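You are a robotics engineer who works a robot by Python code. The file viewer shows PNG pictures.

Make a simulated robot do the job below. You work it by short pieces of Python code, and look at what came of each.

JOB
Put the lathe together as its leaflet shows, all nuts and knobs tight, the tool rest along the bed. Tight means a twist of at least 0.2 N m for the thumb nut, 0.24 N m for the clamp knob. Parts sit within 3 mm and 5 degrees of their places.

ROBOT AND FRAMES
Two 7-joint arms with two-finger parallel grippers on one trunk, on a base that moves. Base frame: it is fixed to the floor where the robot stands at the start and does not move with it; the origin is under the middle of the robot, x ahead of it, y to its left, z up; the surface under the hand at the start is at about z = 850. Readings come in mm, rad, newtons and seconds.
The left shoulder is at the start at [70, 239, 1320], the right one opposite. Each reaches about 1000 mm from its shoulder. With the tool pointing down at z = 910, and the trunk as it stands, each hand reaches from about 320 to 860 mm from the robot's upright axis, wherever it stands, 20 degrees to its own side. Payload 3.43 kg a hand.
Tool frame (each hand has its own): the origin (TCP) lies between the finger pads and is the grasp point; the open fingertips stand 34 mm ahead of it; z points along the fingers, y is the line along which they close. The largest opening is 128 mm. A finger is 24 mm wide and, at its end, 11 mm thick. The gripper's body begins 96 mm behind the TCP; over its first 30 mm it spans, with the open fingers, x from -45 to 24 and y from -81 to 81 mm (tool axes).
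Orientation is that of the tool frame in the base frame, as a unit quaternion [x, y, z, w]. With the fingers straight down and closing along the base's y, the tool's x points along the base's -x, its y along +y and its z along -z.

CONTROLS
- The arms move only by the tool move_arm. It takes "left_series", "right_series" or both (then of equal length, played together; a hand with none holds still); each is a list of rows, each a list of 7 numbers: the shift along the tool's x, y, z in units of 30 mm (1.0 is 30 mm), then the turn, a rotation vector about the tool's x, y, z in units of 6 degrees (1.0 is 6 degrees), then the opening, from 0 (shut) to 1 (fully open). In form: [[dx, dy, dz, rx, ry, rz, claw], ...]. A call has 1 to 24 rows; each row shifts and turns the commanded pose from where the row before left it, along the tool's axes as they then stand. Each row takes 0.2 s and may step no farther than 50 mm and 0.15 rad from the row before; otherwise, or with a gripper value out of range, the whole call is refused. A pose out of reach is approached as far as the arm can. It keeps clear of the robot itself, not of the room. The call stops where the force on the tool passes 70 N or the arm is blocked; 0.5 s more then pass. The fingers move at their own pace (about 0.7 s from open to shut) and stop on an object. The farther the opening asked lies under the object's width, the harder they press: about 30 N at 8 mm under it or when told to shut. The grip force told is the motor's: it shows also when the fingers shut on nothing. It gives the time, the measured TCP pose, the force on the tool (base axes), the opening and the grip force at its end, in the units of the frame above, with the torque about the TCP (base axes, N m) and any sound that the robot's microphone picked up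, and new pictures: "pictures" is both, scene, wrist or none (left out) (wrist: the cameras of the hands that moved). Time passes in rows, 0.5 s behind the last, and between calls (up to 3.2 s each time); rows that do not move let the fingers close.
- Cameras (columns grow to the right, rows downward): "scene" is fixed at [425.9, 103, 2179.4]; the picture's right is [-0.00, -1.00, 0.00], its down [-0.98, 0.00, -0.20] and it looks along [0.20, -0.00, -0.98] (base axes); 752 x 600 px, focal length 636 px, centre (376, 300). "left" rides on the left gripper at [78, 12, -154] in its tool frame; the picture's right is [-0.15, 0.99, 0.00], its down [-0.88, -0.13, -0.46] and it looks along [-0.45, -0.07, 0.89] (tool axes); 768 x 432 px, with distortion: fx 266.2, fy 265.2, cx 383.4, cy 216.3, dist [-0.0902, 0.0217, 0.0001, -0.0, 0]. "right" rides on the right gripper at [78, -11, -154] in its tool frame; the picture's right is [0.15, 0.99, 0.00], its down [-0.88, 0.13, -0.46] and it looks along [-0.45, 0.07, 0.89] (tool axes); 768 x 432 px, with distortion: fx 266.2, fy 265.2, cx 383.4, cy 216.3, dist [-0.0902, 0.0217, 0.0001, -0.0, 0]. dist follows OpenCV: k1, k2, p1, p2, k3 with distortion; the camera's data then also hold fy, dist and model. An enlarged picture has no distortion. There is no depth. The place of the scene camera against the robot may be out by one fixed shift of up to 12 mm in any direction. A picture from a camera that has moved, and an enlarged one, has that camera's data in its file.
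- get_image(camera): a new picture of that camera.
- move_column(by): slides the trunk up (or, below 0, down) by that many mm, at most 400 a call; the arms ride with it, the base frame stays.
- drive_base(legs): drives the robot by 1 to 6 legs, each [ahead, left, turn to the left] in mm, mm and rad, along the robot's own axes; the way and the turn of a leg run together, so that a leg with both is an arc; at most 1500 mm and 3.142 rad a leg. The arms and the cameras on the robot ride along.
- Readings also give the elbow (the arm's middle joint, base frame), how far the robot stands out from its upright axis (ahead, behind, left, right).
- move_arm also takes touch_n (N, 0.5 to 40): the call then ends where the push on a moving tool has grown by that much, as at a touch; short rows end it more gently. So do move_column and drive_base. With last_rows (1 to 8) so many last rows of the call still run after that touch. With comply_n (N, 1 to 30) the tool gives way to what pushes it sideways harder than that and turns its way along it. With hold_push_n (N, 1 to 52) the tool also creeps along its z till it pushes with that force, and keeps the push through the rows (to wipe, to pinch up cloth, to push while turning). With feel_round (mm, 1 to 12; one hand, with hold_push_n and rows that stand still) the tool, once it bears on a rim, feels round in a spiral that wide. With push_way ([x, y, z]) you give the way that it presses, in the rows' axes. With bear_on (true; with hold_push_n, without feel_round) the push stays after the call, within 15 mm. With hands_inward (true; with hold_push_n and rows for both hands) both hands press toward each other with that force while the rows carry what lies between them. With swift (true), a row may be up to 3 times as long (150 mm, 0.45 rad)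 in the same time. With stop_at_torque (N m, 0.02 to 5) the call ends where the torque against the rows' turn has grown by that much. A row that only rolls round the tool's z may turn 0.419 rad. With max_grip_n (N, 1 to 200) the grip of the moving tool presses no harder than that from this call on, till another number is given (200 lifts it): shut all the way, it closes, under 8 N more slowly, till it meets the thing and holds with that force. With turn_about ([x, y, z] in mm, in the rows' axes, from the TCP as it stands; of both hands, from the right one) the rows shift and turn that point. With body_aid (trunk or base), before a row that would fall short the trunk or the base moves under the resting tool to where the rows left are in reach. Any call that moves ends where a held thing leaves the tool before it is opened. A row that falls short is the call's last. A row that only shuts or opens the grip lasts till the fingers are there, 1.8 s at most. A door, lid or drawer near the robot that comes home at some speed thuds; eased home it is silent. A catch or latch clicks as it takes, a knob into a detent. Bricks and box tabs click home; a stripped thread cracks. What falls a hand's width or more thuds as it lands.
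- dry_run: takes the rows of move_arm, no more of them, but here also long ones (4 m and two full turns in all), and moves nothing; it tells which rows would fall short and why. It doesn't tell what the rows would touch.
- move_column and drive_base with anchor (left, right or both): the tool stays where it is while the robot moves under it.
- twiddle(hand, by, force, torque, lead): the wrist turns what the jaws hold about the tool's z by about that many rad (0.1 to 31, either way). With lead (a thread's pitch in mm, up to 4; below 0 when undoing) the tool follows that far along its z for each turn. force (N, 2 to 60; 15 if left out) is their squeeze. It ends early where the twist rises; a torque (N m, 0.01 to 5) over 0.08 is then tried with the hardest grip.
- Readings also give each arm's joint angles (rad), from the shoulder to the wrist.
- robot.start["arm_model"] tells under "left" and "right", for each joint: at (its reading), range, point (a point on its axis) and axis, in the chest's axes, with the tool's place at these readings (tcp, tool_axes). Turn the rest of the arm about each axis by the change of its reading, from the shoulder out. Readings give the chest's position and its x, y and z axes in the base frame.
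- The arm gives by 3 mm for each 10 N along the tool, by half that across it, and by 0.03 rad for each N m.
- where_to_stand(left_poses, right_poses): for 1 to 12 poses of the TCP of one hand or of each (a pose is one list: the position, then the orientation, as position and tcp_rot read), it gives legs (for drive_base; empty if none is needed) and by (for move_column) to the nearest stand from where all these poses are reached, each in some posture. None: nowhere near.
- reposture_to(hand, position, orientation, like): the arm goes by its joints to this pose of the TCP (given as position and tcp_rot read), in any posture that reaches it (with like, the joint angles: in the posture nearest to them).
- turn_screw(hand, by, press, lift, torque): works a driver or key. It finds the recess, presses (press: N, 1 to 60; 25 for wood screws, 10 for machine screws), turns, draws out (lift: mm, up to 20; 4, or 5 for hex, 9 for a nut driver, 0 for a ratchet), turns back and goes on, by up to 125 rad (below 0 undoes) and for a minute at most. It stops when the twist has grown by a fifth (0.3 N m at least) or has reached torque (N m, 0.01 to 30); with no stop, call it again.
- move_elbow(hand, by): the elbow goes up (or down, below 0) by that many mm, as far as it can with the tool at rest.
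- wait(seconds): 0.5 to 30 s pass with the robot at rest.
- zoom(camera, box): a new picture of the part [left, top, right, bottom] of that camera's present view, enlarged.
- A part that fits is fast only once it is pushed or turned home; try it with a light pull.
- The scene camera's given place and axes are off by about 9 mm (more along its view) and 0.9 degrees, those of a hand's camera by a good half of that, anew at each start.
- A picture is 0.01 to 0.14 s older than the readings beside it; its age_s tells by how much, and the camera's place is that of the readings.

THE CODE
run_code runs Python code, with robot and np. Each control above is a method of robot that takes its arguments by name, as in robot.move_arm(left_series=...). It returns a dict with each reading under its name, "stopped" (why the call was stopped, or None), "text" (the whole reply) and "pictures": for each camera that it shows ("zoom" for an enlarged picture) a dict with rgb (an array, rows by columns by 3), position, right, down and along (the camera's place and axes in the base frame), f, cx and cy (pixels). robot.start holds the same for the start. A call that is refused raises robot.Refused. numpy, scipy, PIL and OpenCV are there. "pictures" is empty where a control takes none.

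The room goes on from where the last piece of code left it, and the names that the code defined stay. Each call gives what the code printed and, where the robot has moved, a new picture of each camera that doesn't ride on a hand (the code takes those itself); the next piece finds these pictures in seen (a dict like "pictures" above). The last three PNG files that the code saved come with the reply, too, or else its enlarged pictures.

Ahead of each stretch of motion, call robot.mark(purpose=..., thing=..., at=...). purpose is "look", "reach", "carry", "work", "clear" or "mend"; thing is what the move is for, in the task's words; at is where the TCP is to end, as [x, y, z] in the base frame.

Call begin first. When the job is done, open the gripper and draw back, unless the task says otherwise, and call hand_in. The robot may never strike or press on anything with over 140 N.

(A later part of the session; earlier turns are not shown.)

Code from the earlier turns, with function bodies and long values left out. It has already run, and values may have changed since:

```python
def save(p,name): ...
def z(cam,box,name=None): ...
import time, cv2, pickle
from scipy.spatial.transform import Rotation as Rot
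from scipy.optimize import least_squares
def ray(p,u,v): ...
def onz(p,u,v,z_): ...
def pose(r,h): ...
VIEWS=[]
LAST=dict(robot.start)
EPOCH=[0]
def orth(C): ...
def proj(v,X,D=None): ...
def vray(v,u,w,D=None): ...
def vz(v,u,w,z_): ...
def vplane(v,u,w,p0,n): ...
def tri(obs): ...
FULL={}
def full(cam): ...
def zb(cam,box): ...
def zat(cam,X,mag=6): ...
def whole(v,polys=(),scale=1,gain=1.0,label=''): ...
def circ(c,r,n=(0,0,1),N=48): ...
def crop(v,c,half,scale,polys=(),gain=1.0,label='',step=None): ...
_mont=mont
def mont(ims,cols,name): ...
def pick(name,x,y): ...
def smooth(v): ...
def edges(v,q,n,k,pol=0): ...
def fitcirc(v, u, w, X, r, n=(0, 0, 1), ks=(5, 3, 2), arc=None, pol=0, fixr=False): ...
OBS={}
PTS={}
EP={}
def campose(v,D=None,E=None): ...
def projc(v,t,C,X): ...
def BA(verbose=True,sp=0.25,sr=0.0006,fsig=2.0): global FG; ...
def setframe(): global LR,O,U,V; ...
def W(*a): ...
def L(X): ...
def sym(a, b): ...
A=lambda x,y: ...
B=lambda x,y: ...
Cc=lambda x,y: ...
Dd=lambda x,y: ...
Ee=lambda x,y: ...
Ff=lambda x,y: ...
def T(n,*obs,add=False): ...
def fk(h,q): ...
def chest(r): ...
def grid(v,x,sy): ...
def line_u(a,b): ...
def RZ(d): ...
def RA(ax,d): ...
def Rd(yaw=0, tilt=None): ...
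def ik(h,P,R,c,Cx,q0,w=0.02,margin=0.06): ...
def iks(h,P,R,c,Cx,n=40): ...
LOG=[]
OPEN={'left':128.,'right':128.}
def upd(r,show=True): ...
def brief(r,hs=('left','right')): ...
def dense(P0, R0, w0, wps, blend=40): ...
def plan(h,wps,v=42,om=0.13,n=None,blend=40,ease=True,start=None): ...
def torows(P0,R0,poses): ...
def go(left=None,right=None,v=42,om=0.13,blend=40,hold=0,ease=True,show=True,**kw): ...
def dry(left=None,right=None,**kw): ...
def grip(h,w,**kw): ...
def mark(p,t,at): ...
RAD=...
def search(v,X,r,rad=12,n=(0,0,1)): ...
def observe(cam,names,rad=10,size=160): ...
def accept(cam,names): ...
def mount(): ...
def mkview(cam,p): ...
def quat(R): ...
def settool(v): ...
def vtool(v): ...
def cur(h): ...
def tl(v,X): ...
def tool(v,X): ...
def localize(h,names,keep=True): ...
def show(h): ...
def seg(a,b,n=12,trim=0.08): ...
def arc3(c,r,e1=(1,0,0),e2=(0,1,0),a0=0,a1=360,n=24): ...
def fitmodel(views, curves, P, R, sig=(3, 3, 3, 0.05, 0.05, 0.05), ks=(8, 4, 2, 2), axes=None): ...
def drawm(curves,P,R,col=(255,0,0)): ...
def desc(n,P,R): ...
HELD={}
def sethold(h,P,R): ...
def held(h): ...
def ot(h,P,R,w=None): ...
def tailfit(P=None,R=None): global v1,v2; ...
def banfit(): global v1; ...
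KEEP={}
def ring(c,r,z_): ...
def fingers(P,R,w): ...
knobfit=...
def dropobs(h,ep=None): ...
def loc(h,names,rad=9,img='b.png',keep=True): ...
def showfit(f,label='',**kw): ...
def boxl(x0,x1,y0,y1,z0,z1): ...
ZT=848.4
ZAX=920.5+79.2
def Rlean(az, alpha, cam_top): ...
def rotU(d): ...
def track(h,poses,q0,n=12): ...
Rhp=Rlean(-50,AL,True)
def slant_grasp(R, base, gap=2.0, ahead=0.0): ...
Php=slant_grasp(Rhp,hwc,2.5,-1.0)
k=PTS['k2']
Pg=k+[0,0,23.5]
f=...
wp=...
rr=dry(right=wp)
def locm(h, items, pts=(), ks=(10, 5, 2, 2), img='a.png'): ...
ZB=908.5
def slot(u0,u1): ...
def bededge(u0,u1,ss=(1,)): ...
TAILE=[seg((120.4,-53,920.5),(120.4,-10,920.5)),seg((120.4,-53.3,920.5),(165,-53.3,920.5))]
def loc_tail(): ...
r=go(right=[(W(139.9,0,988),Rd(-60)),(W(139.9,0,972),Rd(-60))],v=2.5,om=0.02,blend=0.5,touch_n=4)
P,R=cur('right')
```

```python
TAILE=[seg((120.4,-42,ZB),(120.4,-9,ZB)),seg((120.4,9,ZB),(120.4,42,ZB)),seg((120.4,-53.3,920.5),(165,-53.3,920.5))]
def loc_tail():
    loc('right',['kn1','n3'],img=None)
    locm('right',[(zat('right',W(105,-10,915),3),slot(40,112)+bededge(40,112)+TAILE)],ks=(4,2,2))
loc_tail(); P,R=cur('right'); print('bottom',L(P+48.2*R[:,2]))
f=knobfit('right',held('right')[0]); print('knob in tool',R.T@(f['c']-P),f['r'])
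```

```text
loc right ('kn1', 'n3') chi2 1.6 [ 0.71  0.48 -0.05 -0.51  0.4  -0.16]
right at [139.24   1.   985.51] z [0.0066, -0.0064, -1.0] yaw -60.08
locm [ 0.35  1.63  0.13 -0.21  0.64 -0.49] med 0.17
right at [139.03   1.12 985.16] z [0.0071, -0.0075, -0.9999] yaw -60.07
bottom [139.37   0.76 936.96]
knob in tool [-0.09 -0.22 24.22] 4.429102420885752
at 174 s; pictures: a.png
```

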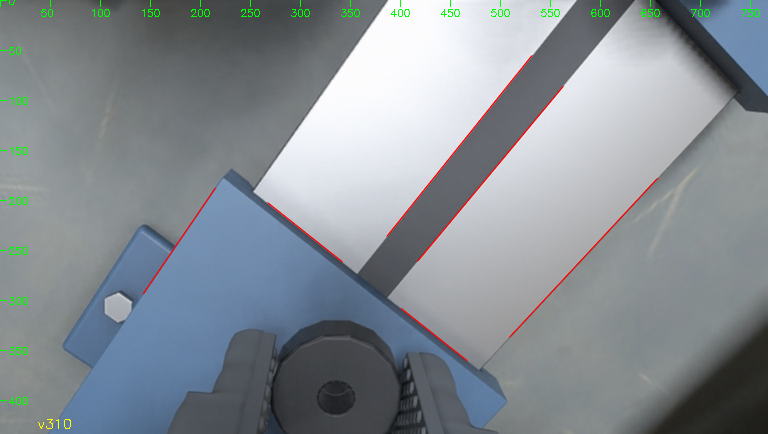

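```python
r=go(right=[(W(139.9,0,984.5),Rd(-60)),(W(139.9,0,972),Rd(-60))],v=2.0,om=0.006,blend=0.5,touch_n=5)
loc_tail(); P,R=cur('right'); print('bottom',L(P+48.2*R[:,2]))
```

```text
t 176.4 stopped: stopped in row 10 (right hand): the force on the tool changed by as much as was asked; the commanded pose now lies on the row's line, as far along as the tool got {"right joints allow a turn about the tool's z of": [3.84, -2.094], 'stops so far': '1, the hardest at 78 N', 'stopped in row 10 (right hand)': "the force on the tool changed by as much as was asked; the commanded pose now lies on the row's line, as far along as the tool got"}
  right L [139.2   -0.16 973.6 ] z [0.004, -0.002, -1.0] yaw -60.03 F [3.37 0.45 1.1 ] T [ 0.09 -0.06  0.04] w 32.5 g 29.5 q [ 1.41  0.4  -1.63  1.71 -1.74  1.47 -0.78]
loc right ('kn1', 'n3') chi2 0.6 [ 0.3  -0.13 -1.04  0.13  0.04 -0.08]
right at [139.9    0.4  973.46] z [0.0029, -0.0007, -1.0] yaw -60.14
locm [ 0.18  0.53 -0.93  0.28  0.17 -0.26] med 0.17
right at [139.78   0.45 973.26] z [0.0031, -0.0013, -1.0] yaw -60.13
bottom [139.93   0.39 925.06]
at 176 s; pictures: scene, a.png
```

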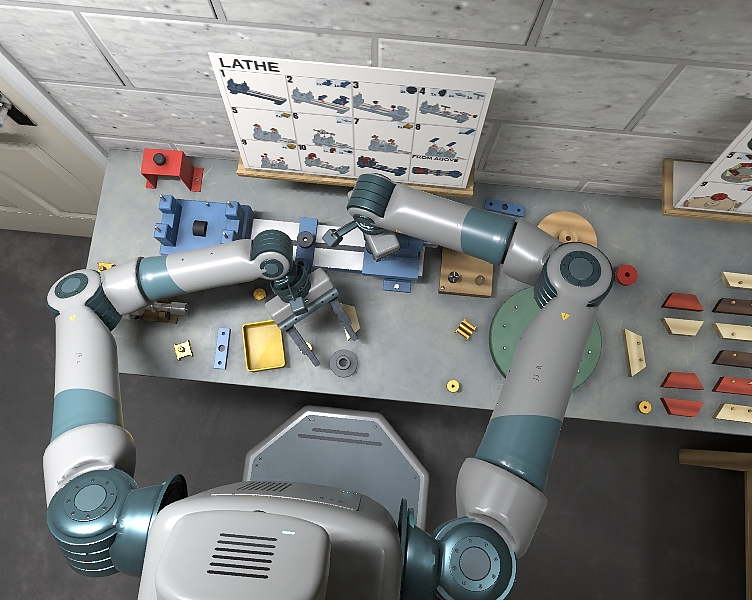

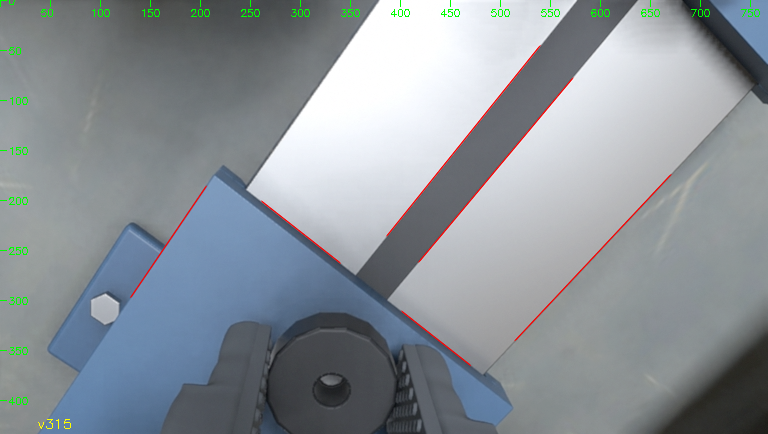

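```python
def yawof(h):
    M=LR.T@pose(LAST,h)[1]; return np.degrees(np.arctan2(M[0,0],-M[1,0]))
def roll_rows(deg,w,step=23.9,ease=False):
    n=int(np.ceil(abs(deg)/step)); wt=np.ones(n)
    return [[0,0,0,0,0,float(deg*a/wt.sum()/6),w/128] for a in wt]
def line(h,r):
    print('   t %.1f yaw %.1f L'%(r['clock'],yawof(h)),L(r[h+'_position']),'F',np.array(r[h+'_force'])@LR,'Tz %.2f w %.1f g %.0f'%(r[h+'_wrist_torque'][2],r[h+'_grip_width'],r[h+'_grasp_force']),r['stopped'] or '',r.get('sound') or '')
def mv(h,rows,**kw):
    r=robot.move_arm(**{h+'_series':rows},**kw); OPEN[h]=rows[-1][6]*128; upd(r,False); return r
def turn(h,deg,wshut,step=23.9,tq=0.12,shut=True):
    r=mv(h,([[0]*6+[wshut/128]] if shut else [])+roll_rows(deg,wshut,step),stop_at_torque=tq); line(h,r); return r
def back(h,deg,wopen,dz,dxy=None):
    P,R=pose(LAST,h); Rn=R@Rot.from_euler('z',-deg,degrees=True).as_matrix()
    d=Rn.T@(np.r_[dxy[:2],0] if dxy is not None else np.zeros(3))+[0,0,dz]
    r=mv(h,[[0]*6+[wopen/128]]+roll_rows(-deg,wopen)+[[float(a) for a in d/30]+[0,0,0,wopen/128]]); return r
mark('work','clamp knob',W(139.9,0,968.5))
TURNED=0
r=mv('right',[[0,0,0.5/30,0,0,0,29/128]]+roll_rows(80,29,16),stop_at_torque=0.12); line('right',r); TURNED+=80
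for i in range(3):
    if r['stopped']: break
    r=back('right',100,40,0.35); line('right',r)
    if r['stopped']: break
    r=turn('right',100,30); TURNED+=100
def knobz(h,axis,z0,rr=4.92):
    v=zat(h,axis+[0,0,z0]); X=axis+[0,0,z0]
    uv=search(v,X,16.3,12); f=fitcirc(v,*uv,X,rr,ks=(2,2)); P,R=cur(h)
    print('knob z on axis',L(vplane(v,*f['uv'],axis,R[:,0])),f['r'],f['err'])
    mont([whole(v,[circ(f['c'],f['r']),(circ(axis+[0,0,938.4],3),(0,255,0))],scale=1.2,gain=1.8)],1,'c.png')
loc('right',['kn1','n3','c1a','hw','n2']); knobz('right',W(139.9,0,0),948.2)
```

```text
t 178.2 yaw -139.8 L [140.04  -1.48 973.6 ] F [ 2.86 -1.41  1.3 ] Tz 0.02 w 32.8 g 16  
   t 180.5 yaw -40.2 L [139.99  -0.98 972.3 ] F [-0.36 -0.44 -0.1 ] Tz 0.00 w 40.0 g 0  
   t 182.3 yaw -140.2 L [140.42  -1.24 972.  ] F [ 2.95 -1.3  -0.8 ] Tz 0.02 w 32.9 g 9  
   t 184.4 yaw -40.2 L [139.57  -0.82 971.8 ] F [-0.21 -0.83 -0.1 ] Tz -0.02 w 40.5 g 0  
   t 186.2 yaw -140.3 L [139.53  -1.33 970.7 ] F [ 0.48 -0.75  0.  ] Tz 0.01 w 31.5 g 6  
   t 188.3 yaw -39.9 L [139.12  -1.27 971.  ] F [ 0.29 -0.87  0.9 ] Tz -0.01 w 40.1 g 0  
   t 190.1 yaw -140.2 L [139.54  -1.43 970.7 ] F [ 0.14 -0.39  0.1 ] Tz 0.01 w 32.5 g 9  
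loc right ('kn1', 'c1a', 'n2') chi2 4.4 [ 0.06 -0.95  0.7   1.04  0.27  0.09]
right at [139.47   0.34 971.84] z [-0.0019, -0.0024, -1.0] yaw -140.13
knob z on axis [139.17   0.2  949.12] 4.924223642357103 0.09891879357159487
at 190 s; pictures: scene, b.png, c.png
```

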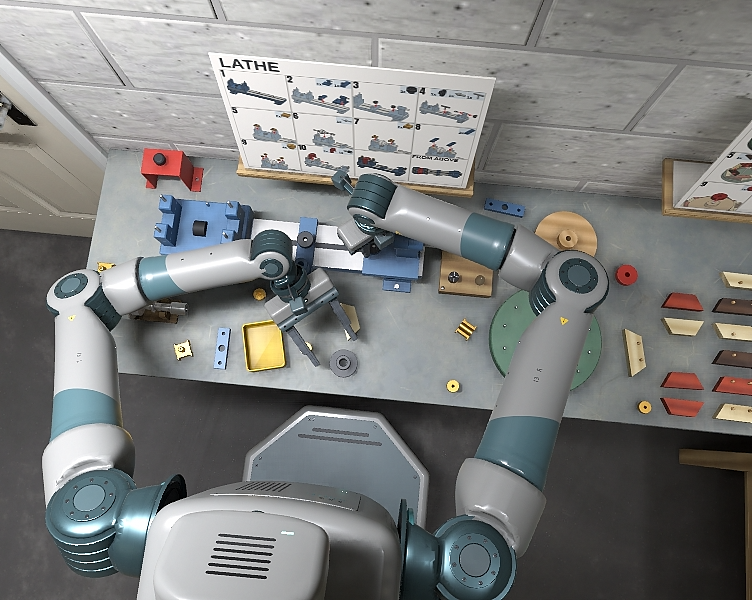

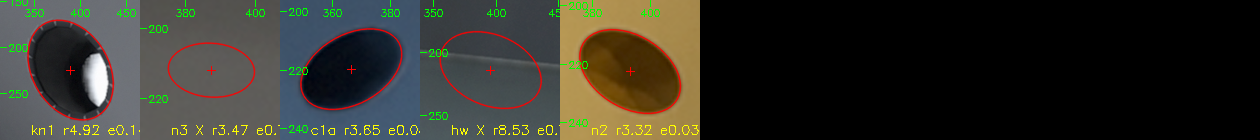

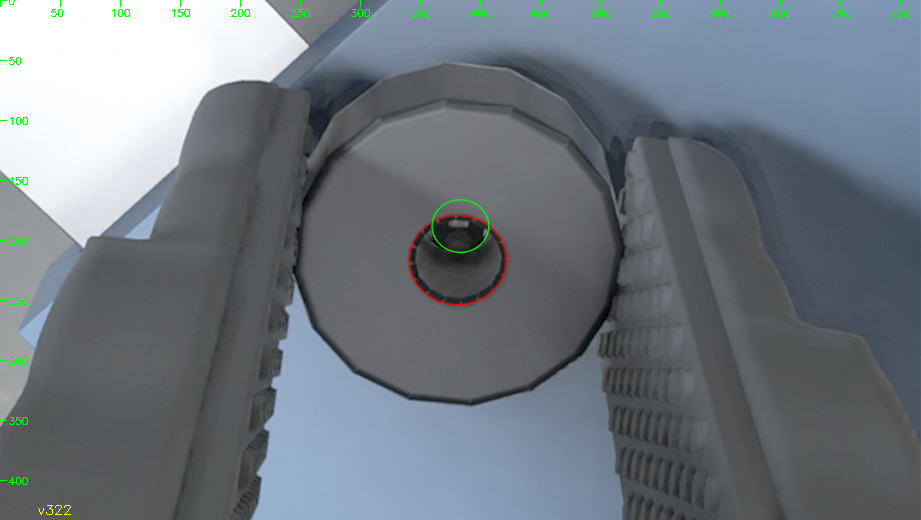

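```python
for i in range(5):
    r=back('right',100,40,0.3)
    if r['stopped']: line('right',r); break
    r=turn('right',100,29.5); TURNED+=100
    if r['stopped']: break
print(TURNED)
loc('right',['kn1','c1a','n2']); knobz('right',W(139.9,0,0),947)
```

```text
t 194.0 yaw -140.0 L [139.44  -1.44 970.4 ] F [-0.28 -1.14 -0.2 ] Tz 0.08 w 33.0 g 15  
   t 198.1 yaw -140.0 L [140.14  -0.46 971.3 ] F [-0.04 -1.51 -0.9 ] Tz 0.05 w 33.0 g 12  
   t 202.2 yaw -139.9 L [140.03  -0.37 971.7 ] F [ 0.52 -1.15  0.  ] Tz 0.07 w 31.8 g 8  
   t 206.1 yaw -139.9 L [140.15  -0.56 971.5 ] F [ 0.86 -1.52  0.5 ] Tz 0.04 w 31.3 g 7  
   t 209.8 yaw -140.1 L [139.84   0.51 971.8 ] F [ 0.04 -0.4  -0.6 ] Tz 0.02 w 32.6 g 10  
880
loc right ('kn1', 'c1a', 'n2') chi2 5.6 [ 1.47  0.34  1.06  0.12  0.22 -0.92]
right at [139.29   0.76 970.55] z [-0.0001, 0.0014, -1.0] yaw -140.04
knob z on axis [140.57  -0.83 944.35] 4.780849742511627 0.7230393992056606
at 210 s; pictures: scene, b.png, c.png
```

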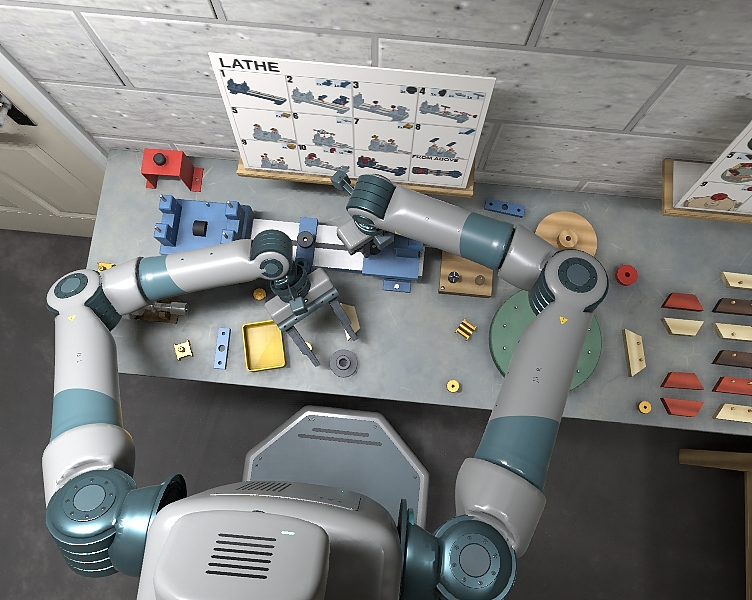

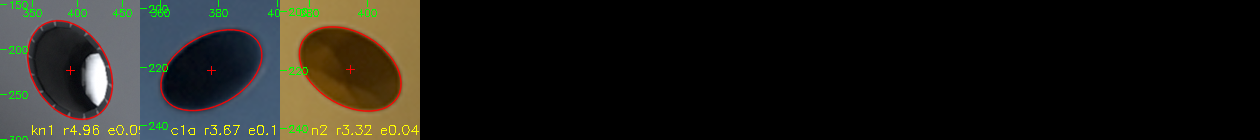

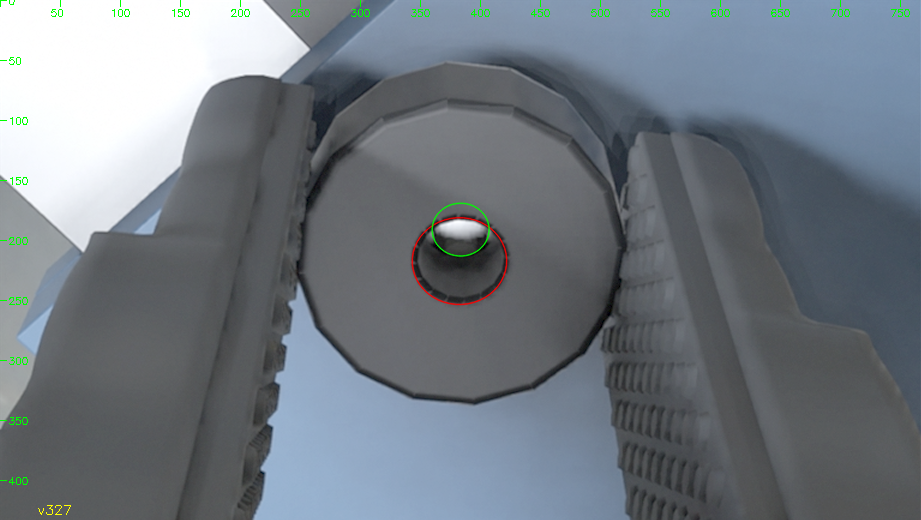

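```python
for i in range(4):
    r=back('right',100,40,0.6)
    if r['stopped']: line('right',r); break
    r=turn('right',100,29.5,tq=0.14); TURNED+=100
    if r['stopped']: break
print(TURNED)
if not r['stopped']:
    for i in range(3):
        r=back('right',100,40,0.4)
        if r['stopped']: line('right',r); break
        r=turn('right',100,0,step=5,tq=0.2); TURNED+=100
        if r['stopped']: break
loc('right',['kn1','c1a','n2','n3']); knobz('right',W(139.9,0,0),945)
```

```text
t 213.9 yaw -140.2 L [140.05  -0.57 969.7 ] F [ 2.44 -1.25  0.9 ] Tz 0.01 w 33.4 g 12  
   t 218.0 yaw -140.3 L [138.73   0.5  969.3 ] F [-0.09  2.81  0.  ] Tz 0.04 w 33.2 g 11  
   t 222.4 yaw -140.2 L [138.1    0.73 968.2 ] F [ 0.49 -0.85 -0.4 ] Tz 0.04 w 31.6 g 8  
   t 226.2 yaw -140.3 L [139.78   0.1  967.6 ] F [ 0.52 -0.15  0.3 ] Tz 0.02 w 31.4 g 6  
1280
   t 233.8 yaw -139.9 L [138.82   0.61 967.  ] F [-0.25 -1.43 -2.4 ] Tz 0.00 w 32.1 g 30  
   t 241.0 yaw -122.3 L [138.81   0.71 967.  ] F [ 0.58  0.26 -0.2 ] Tz -0.21 w 33.0 g 30 stopped in row 18 (right hand): the torque grew by the amount asked; the commanded pose is now the measured one 
loc right ('c1a', 'n2') chi2 0.9 [ 0.66 -0.26 -0.39  0.19  0.4   0.01]
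right at [139.13   0.33 967.07] z [-0.0032, -0.0025, -1.0] yaw -122.36
knob z on axis [140.81  -0.9  941.72] 4.726752507944585 0.5235419535998906
at 241 s; pictures: scene, b.png, c.png
```

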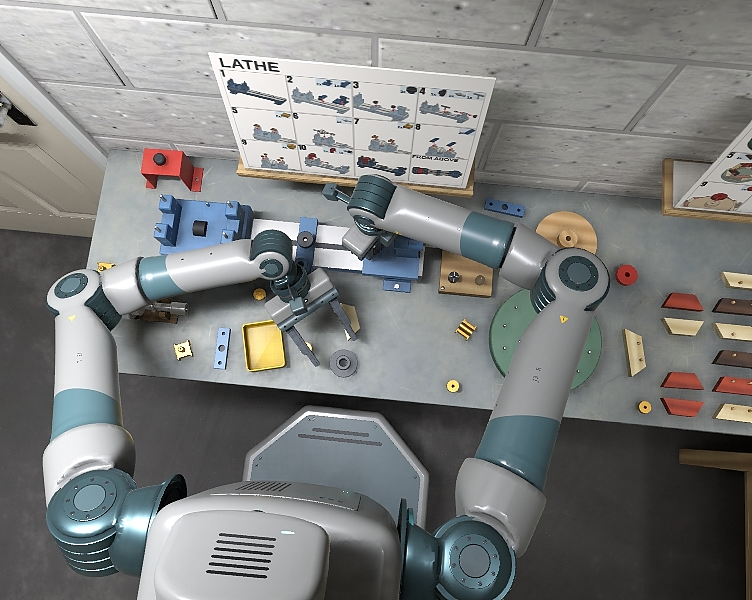

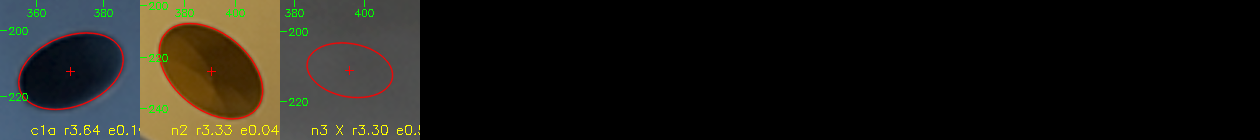

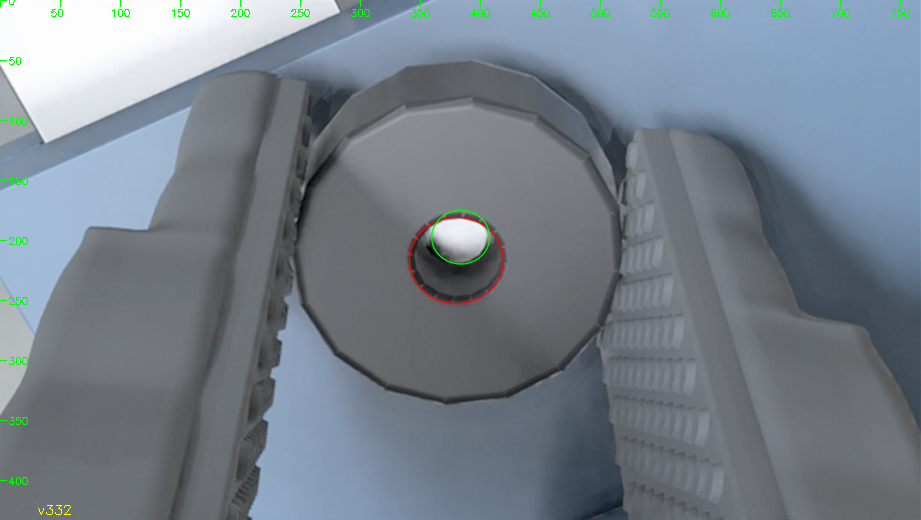

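```python
r=turn('right',18,0,step=1.5,tq=0.13,shut=False)
print(r['text'][-300:])
```

```text
t 241.9 yaw -122.7 L [138.81   0.71 967.  ] F [ 0.17 -0.69  0.3 ] Tz -0.15 w 33.0 g 30 stopped in row 3 (right hand): the torque grew by the amount asked; the commanded pose is now the measured one 
 299.0, 498.0, 442.0]
chest position: [201.4, 241.1, 1321.5]
chest axes: [[0.9941, -0.1088, -0.0042], [0.1088, 0.9941, -0.0002], [0.0042, -0.0003, 1.0]]
stops so far: 1, the hardest at 78 N
stopped in row 3 (right hand): the torque grew by the amount asked; the commanded pose is now the measured one
at 242 s; pictures: scene
```

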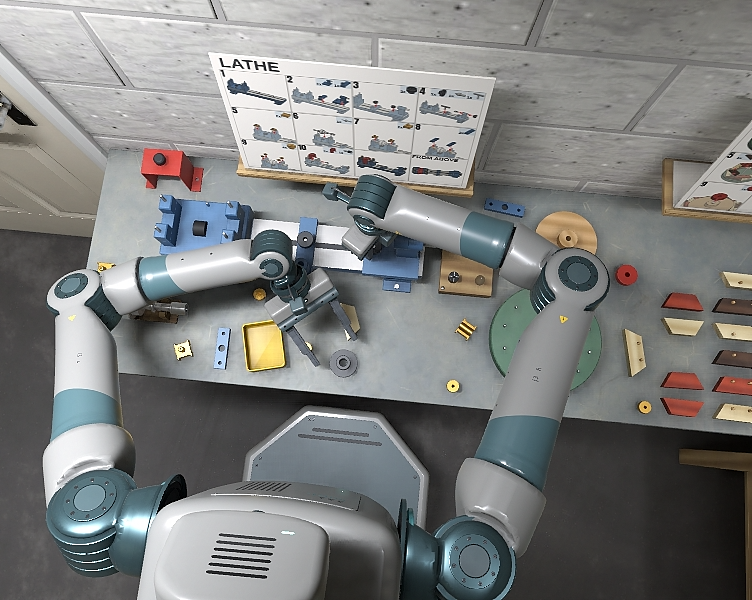

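```python
def snug(h,target,step=1.2,maxn=14,w=0):
    for i in range(maxn):
        r=mv(h,[[0,0,0,0,0,step/6,w/128]]); line(h,r)
        tz=r[h+'_wrist_torque'][2]
        if tz>=target or r['stopped']: break
    return r
r=snug('right',0.32)
```

```text
t 242.5 yaw -123.1 L [138.81   0.71 967.  ] F [ 1.37 -1.57  0.5 ] Tz 0.26 w 33.0 g 30  
   t 243.0 yaw -124.3 L [138.7   0.8 967. ] F [ 2.36  0.55 -1.1 ] Tz 0.29 w 33.0 g 30  
   t 243.5 yaw -125.1 L [138.6    0.79 967.  ] F [ 1.32 -1.07  0.6 ] Tz 0.23 w 33.0 g 29  
   t 244.0 yaw -126.5 L [138.48   0.97 967.  ] F [ 0.24 -0.38  0.  ] Tz 0.27 w 33.0 g 30  
   t 244.6 yaw -127.7 L [138.37   1.06 967.  ] F [ 0.41 -0.06 -0.5 ] Tz 0.21 w 32.9 g 30  
   t 245.1 yaw -129.0 L [139.86  -0.69 968.  ] F [-0.52 -0.76  1.1 ] Tz 0.21 w 32.7 g 30  
   t 245.6 yaw -130.2 L [139.98  -0.88 968.  ] F [0.22 2.74 0.3 ] Tz 0.22 w 32.8 g 30  
   t 246.2 yaw -131.5 L [140.09  -0.97 968.  ] F [0.19 0.12 0.3 ] Tz 0.21 w 32.4 g 30  
   t 246.8 yaw -133.1 L [140.18  -0.86 968.  ] F [-0.23  0.28 -0.2 ] Tz 0.18 w 32.0 g 30  
   t 247.4 yaw -133.8 L [140.07  -0.77 968.  ] F [-0.18 -1.13 -0.5 ] Tz 0.12 w 31.9 g 30  
   t 248.0 yaw -135.1 L [140.18  -0.86 968.  ] F [-0.02  1.1   0.  ] Tz 0.12 w 32.0 g 31  
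   t 248.6 yaw -136.3 L [140.07  -0.77 968.  ] F [-0.1   0.99 -0.9 ] Tz 0.08 w 31.8 g 29  
   t 249.1 yaw -137.5 L [139.96  -0.68 968.  ] F [ 0.49  0.15 -0.2 ] Tz 0.08 w 31.7 g 30  
   t 249.6 yaw -139.0 L [139.84  -0.49 968.  ] F [-0.68 -0.27  0.9 ] Tz 0.05 w 31.5 g 30
at 250 s; pictures: scene
```

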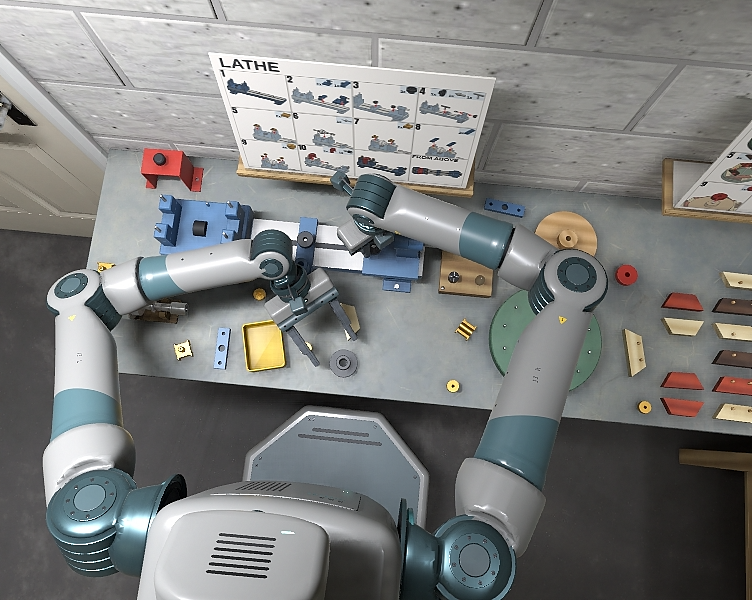

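```python
keys=set()
for l in LOG: keys|=set(l.keys())
print([k for k in keys if not k.startswith(('left_','right_'))])
vold=VIEWS[332]
loc('right',['kn1','c1a','n2'],img=None); vnew=zat('right',W(139.9,0,945))
def rect(v,c,half=22,s=14):
    g=np.arange(-half,half,1/s); X=c+g[None,:,None]*U-g[:,None,None]*V; q=proj(v,X).astype(np.float32)
    im=cv2.remap(v['rgb'],q[...,0],q[...,1],cv2.INTER_CUBIC); return (255*(im/255.)**(1/1.8)).astype(np.uint8)
ims=[rect(v,W(139.9,0,944)) for v in (vold,vnew)]
for im in ims:
    for a in range(0,360,15): cv2.line(im,(int(308+250*np.cos(np.radians(a))),int(308-250*np.sin(np.radians(a)))),(int(308+270*np.cos(np.radians(a))),int(308-270*np.sin(np.radians(a)))),(255,0,0),1)
_mont(ims,2,'a.png')
```

```text
['clock', 'stopped in row 4 (right hand)', 'stopped in row 6 (left hand)', 'chest position', 'stopped', 'stopped in row 3 (left hand)', 'stops so far', 'chest axes', 'robot x, y, heading', 'strokes', "left joints allow a turn about the tool's z of", 'stopped in row 18 (right hand)', 'text', 'stands out', 'trunk travel left (down, up)', 'stopped in row 5 (right hand)', 'fingers rolled', 'stopped in row 10 (right hand)', 'stopped in row 7 (right hand)', "right joints allow a turn about the tool's z of", 'stopped in row 3 (right hand)', 'stopped in row 4 (left hand)']
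loc right ('kn1', 'c1a', 'n2') chi2 3.7 [ 0.26 -0.75  0.51  0.82  0.23 -0.31]
right at [138.86   1.27 967.24] z [-0.0011, -0.0041, -1.0] yaw -139.02
at 250 s; pictures: a.png
```

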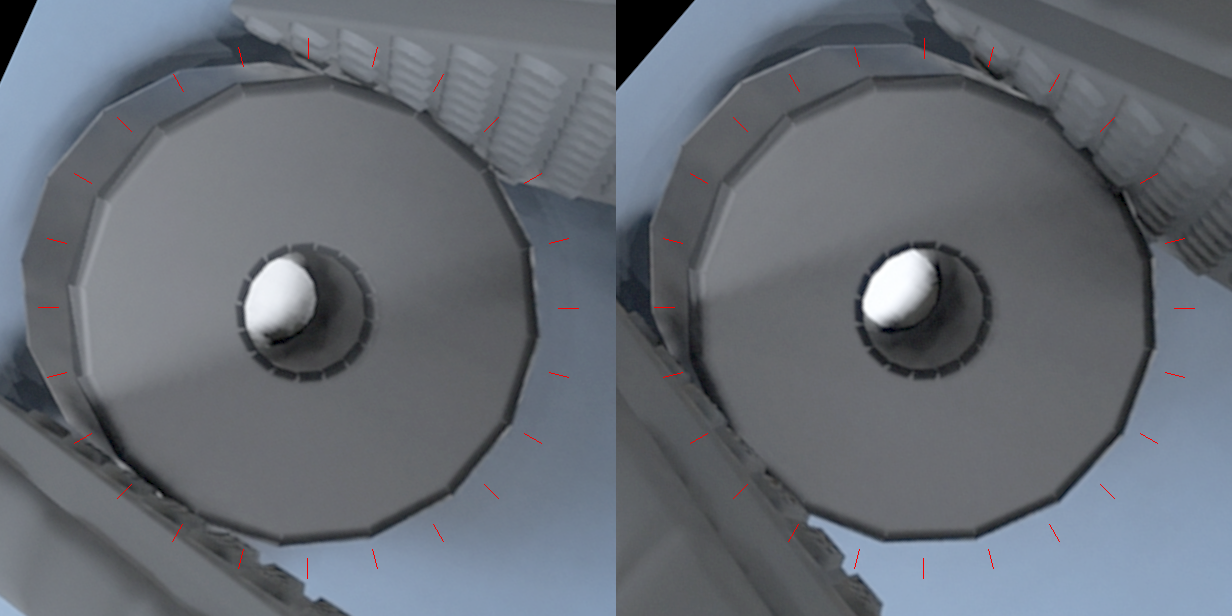

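```python
r=back('right',28.1,40,0.5,W(139.9,0,0)-cur('right')[0]); line('right',r)
r=mv('right',[[0]*7]); line('right',r)
r=mv('right',[[0,0,0,0,0,0.25,0]]*8,stop_at_torque=0.36); line('right',r)
loc('right',['kn1','c1a','n2'],img=None); v3=zat('right',W(139.9,0,945))
ims=[rect(v,W(139.9,0,944)) for v in (vnew,v3)]
_mont(ims,2,'a.png')
```

```text
t 251.0 yaw -111.1 L [140.55   0.39 967.3 ] F [ 0.31 -0.07  0.4 ] Tz -0.02 w 40.6 g 0  
   t 251.5 yaw -111.1 L [140.74   0.51 967.3 ] F [ 0.38 -0.76 -0.3 ] Tz 0.01 w 32.2 g 31  
   t 253.6 yaw -115.9 L [140.76   0.31 967.3 ] F [-0.29 -0.13  0.8 ] Tz -0.02 w 32.2 g 30 stopped in row 5 (right hand): the torque grew by the amount asked; the commanded pose is now the measured one 
loc right ('c1a',) chi2 0.9 [ 0.98 -0.01  0.35  0.1   0.25 -0.28]
right at [140.71  -0.2  966.86] z [-0.0014, 0.0015, -1.0] yaw -115.80
at 254 s; pictures: scene, a.png
```

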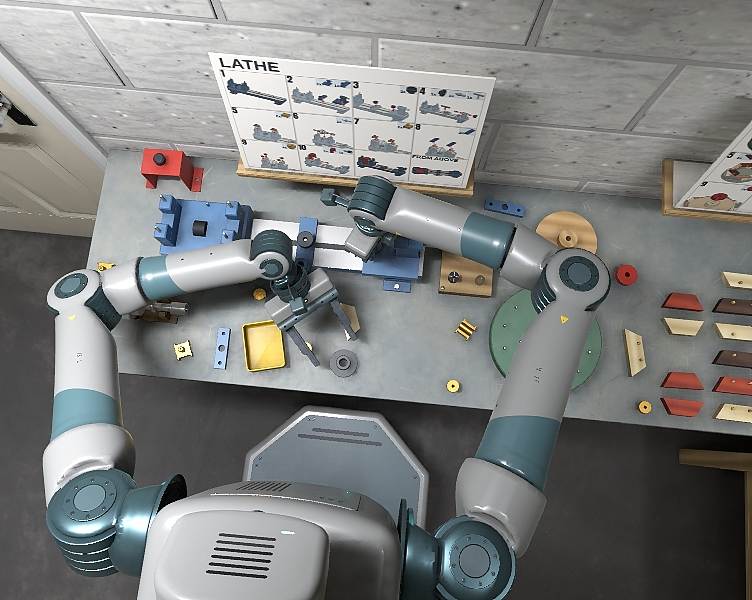

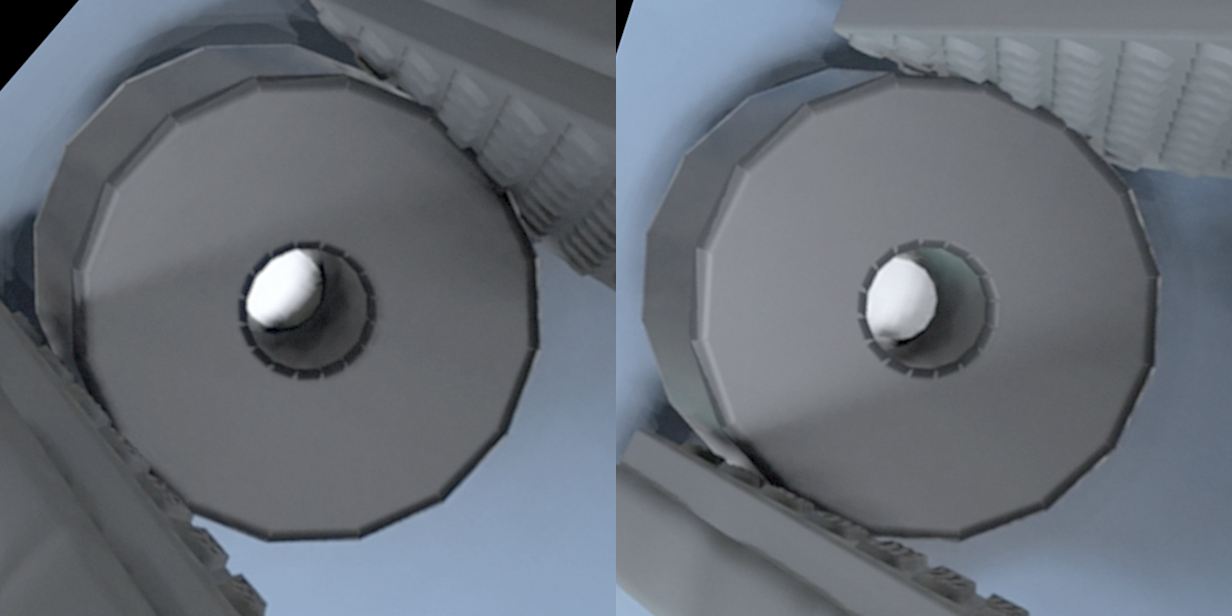

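```python
P,R=cur('right'); mark('clear','clamp knob',W(480,-20,1080))
Rrest=Rd(0,((1,0,0),12)); print((LR.T@Rrest)[:,2])
wp=[(P+[0,0,120],Rd(-105),42),(W(280,-15,1095),Rd(-70),70),(W(490,-20,1075),Rd(-10,((1,0,0),12)),116)]
rr=dry(right=wp)
r=grip('right',42); r=go(right=wp,v=45,om=0.14,blend=35)
RAD['hw']=8.8
loc('left',['hw','n2','n3'])
mark('reach','handwheel',Php)
hwc=np.r_[PTS['hw'][:2],ZT]; Php=slant_grasp(Rhp,hwc,2.5,-1.0)
r=go(left=[(Php-25*Rhp[:,2],Rhp,76),(Php,Rhp,72)],v=15,blend=3,touch_n=6)
loc('left',['hw','n3'])
mont([whole(FULL['left']),whole(zat('left',PTS['hw'],3.5),gain=1.6)],1,'a.png')
```

```text
[-0.    0.21 -0.98]
every row is in reach
t 254.1 stopped: None {"right joints allow a turn about the tool's z of": [2.967, -3.142], 'stops so far': '1, the hardest at 78 N'}
  right L [140.64   0.5  967.3 ] z [0.0, 0.0, -1.0] yaw -115.71 F [ 0.02 -0.2  -0.6 ] T [0.01 0.   0.02] w 42.2 g 0.1 q [ 1.36  0.41 -1.58  1.71 -1.78  1.5   0.18]
t 258.8 stopped: None {"right joints allow a turn about the tool's z of": [5.236, -0.698], 'stops so far': '1, the hardest at 78 N'}
  right L [ 488.71  -19.44 1075.  ] z [-0.003, 0.207, -0.978] yaw -10.09 F [-0.35  0.47 -0.5 ] T [-0.02 -0.01 -0.04] w 116.1 g 0.0 q [ 1.47  1.19 -1.48  1.98 -1.76  1.43 -2.18]
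loc left ('hw', 'n2', 'n3') chi2 3.5 [ 1.35 -1.08  0.78  0.5   0.01 -0.13]
left at [  67.95 -195.92  926.68] z [0.4154, -0.4905, -0.7661] yaw 40.20
t 261.7 stopped: None {"left joints allow a turn about the tool's z of": [4.887, -1.047], 'stops so far': '1, the hardest at 78 N'}
  left L [  91.2  -225.29  883.7 ] z [0.416, -0.492, -0.765] yaw 40.50 F [ 0.53 -0.25  0.1 ] T [-0.02  0.01 -0.01] w 71.8 g 0.0 q [ 0.85  0.47 -1.36  1.89  1.56 -1.32  1.98]
loc left ('hw', 'n3') chi2 1.4 [ 0.18 -0.28 -0.96  0.32  0.41 -0.07]
left at [  91.01 -224.16  883.46] z [0.4136, -0.493, -0.7655] yaw 40.40
at 262 s; pictures: scene, b.png, a.png
```

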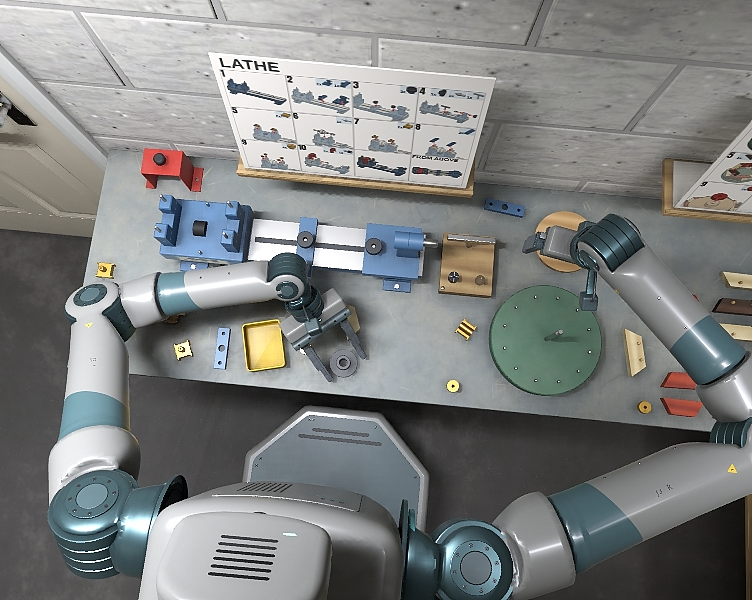

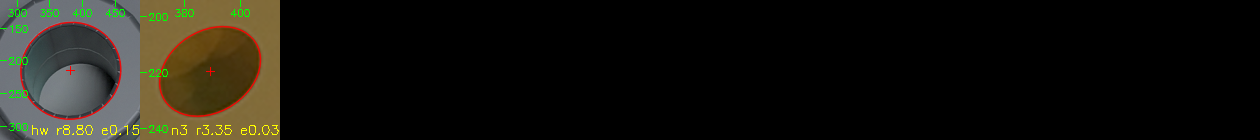

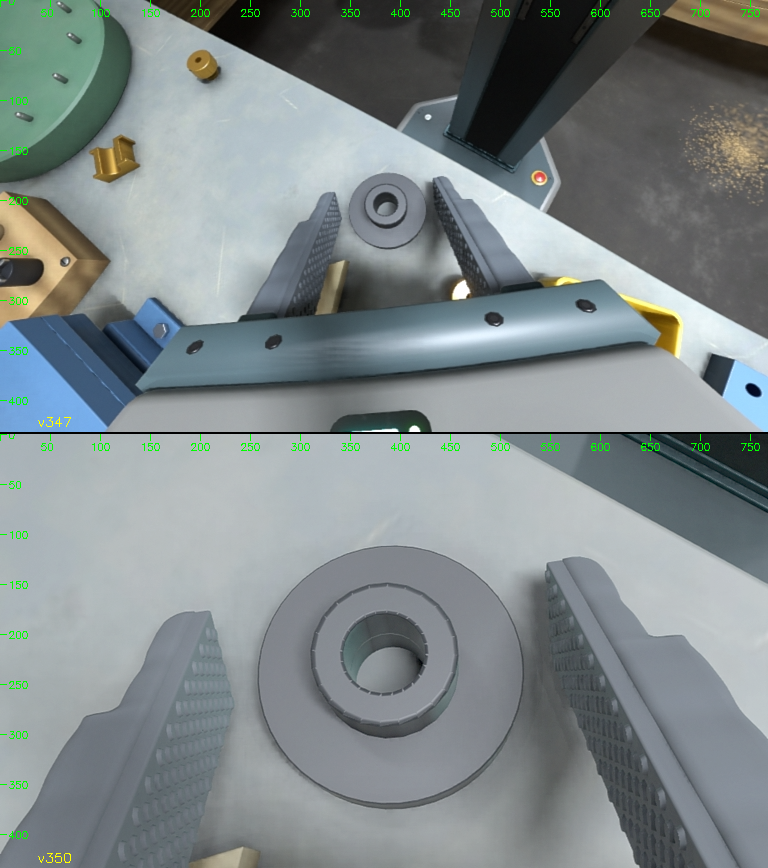

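```python
v=zat('left',PTS['hw']-[0,0,8],4.5); hw=PTS['hw']; fs=[]
for r_,dz,arc in [(8.8,0,None),(14.0,0,None),(29,-14,(170,370)),(8.2,-26,(200,340)),(29,-26,(50,130)),(15,-14,(50,130))]:
    X=hw+[0,0,dz]; f=fitcirc(v,*proj(v,X),X,r_,ks=(3,2,2),arc=arc,fixr=arc is not None and arc!=(170,370)); fs.append(f); print(r_,dz,L(f['c'])-L(X),f['r'],f['err'])
mont([whole(v,[circ(f['c'],f['r']) for f in fs],scale=1.5,gain=1.6)],1,'a.png')
r=grip('left',0)
```

```text
8.8 0 [-0.    0.01  0.  ] 8.771966888428091 0.1304970125676063
14.0 0 [-0.07 -0.01  0.  ] 13.961133331516857 0.22762219792194777
29 -14 [-0.1   0.19  0.  ] 28.66384059927955 0.08059613944373563
8.2 -26 [ 0.25 -0.09  0.  ] 8.2 0.07394612726945732
29 -26 [ 0.3 -0.2  0. ] 29 0.10963361162058058
15 -14 [ 0.14 -0.14  0.  ] 15 0.13035916514731155
t 262.7 stopped: None {"left joints allow a turn about the tool's z of": [4.887, -1.047], 'stops so far': '1, the hardest at 78 N'}
  left L [  91.88 -224.11  884.5 ] z [0.416, -0.492, -0.765] yaw 40.50 F [0.49 0.15 0.2 ] T [ 0.01  0.01 -0.01] w 56.7 g 30.2 q [ 0.85  0.47 -1.36  1.89  1.56 -1.32  1.98]
at 263 s; pictures: scene, a.png
```

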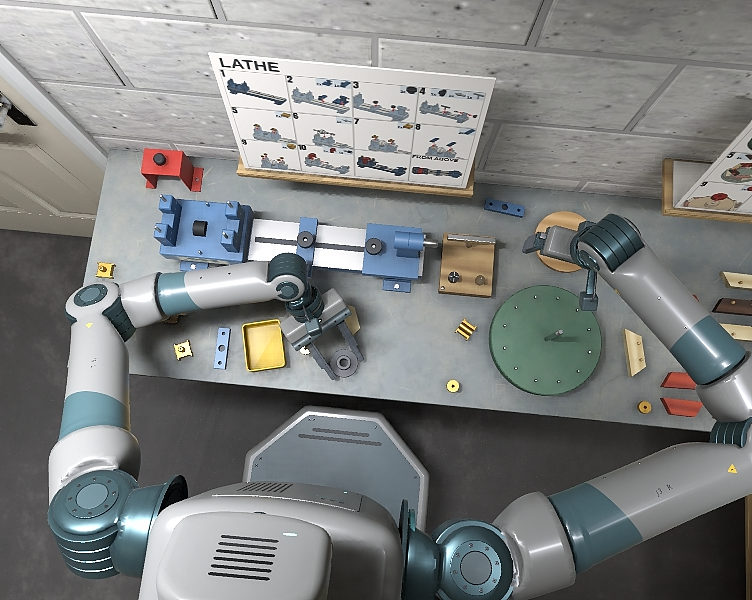

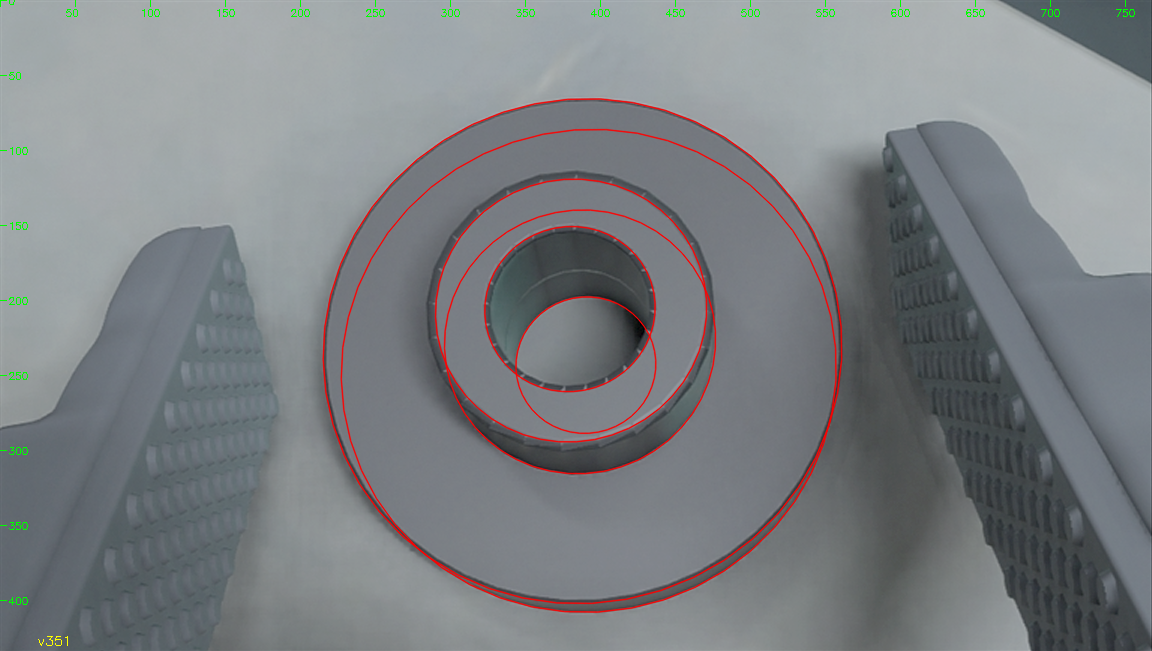

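```python
a_=Rhp[:,2].copy(); a_[2]=0; a_/=np.linalg.norm(a_); Rw0=np.stack([a_,np.cross([0,0,1],a_),[0,0,1]],1)
HWM=[arc3((0,0,0),8.78),arc3((0,0,-14.5),28.75,a0=-60,a1=60,n=14),arc3((0,0,-27),29,a0=145,a1=215,n=10),arc3((0,0,-27),8.2,a0=-60,a1=60,n=10),arc3((0,0,-14.5),15,a0=145,a1=215,n=8)]
loc('left',['n3'],img=None)
v=zat('left',PTS['hw']-[0,0,8],4.5); Pw,Rw=fitmodel([v],HWM,PTS['hw'],Rw0,sig=(2,2,.7,.05,.05,1e-4),ks=(6,3,2)); print(L(Pw),LR.T@Rw[:,2])
im1=whole(v,drawm(HWM,Pw,Rw),gain=1.6); sethold('left',Pw,Rw); print(HELD['left'])
loc('right',['wd','c1a','c1b','n3','n4','kn1'])
vr=zat('right',W(240,0,ZAX),5); full('scene'); vs=zat('scene',W(235,0,ZAX))
def tailc(v0=0.3,z0=ZAX,u0=140.3): return [circ(W(u0+40,v0,z0),17,U),circ(W(u0+96.6,v0,z0),17,U),circ(W(u0+123.7,v0,z0),8,U),circ(W(u0+125.2,v0,z0),6.5,U)]
mont([im1,whole(FULL['right'])],1,'a.png'); mont([whole(vr,tailc(),scale=1.4,gain=1.3),crop(vs,(376,300),(190,110),2.8,tailc())],1,'c.png')
```

```text
loc left ('n3',) chi2 1.9 [ 0.83  0.37 -0.92 -0.46  0.34 -0.27]
left at [  91.63 -224.28  884.03] z [0.4137, -0.4934, -0.7651] yaw 40.41
  fit dx [ 0.84  0.72 -0.76] drot(deg) [ 0.34 -0.44  0.  ] med err 0.26
[ 100.5  -234.85  873.7 ] [-0.01  0.    1.  ]
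(array([ 3.91,  0.02, 16.79]), array([[ 0.77,  0.01,  0.64],
       [ 0.  , -1.  ,  0.01],
       [ 0.64, -0.  , -0.77]]))
loc right ('wd', 'c1a', 'c1b') chi2 5.8 [ 0.32  2.48  0.25 -0.84  0.12 -0.47]
right at [ 489.3   -20.42 1073.84] z [-0.0055, 0.2041, -0.9789] yaw -10.09
at 263 s; pictures: b.png, a.png, c.png
```

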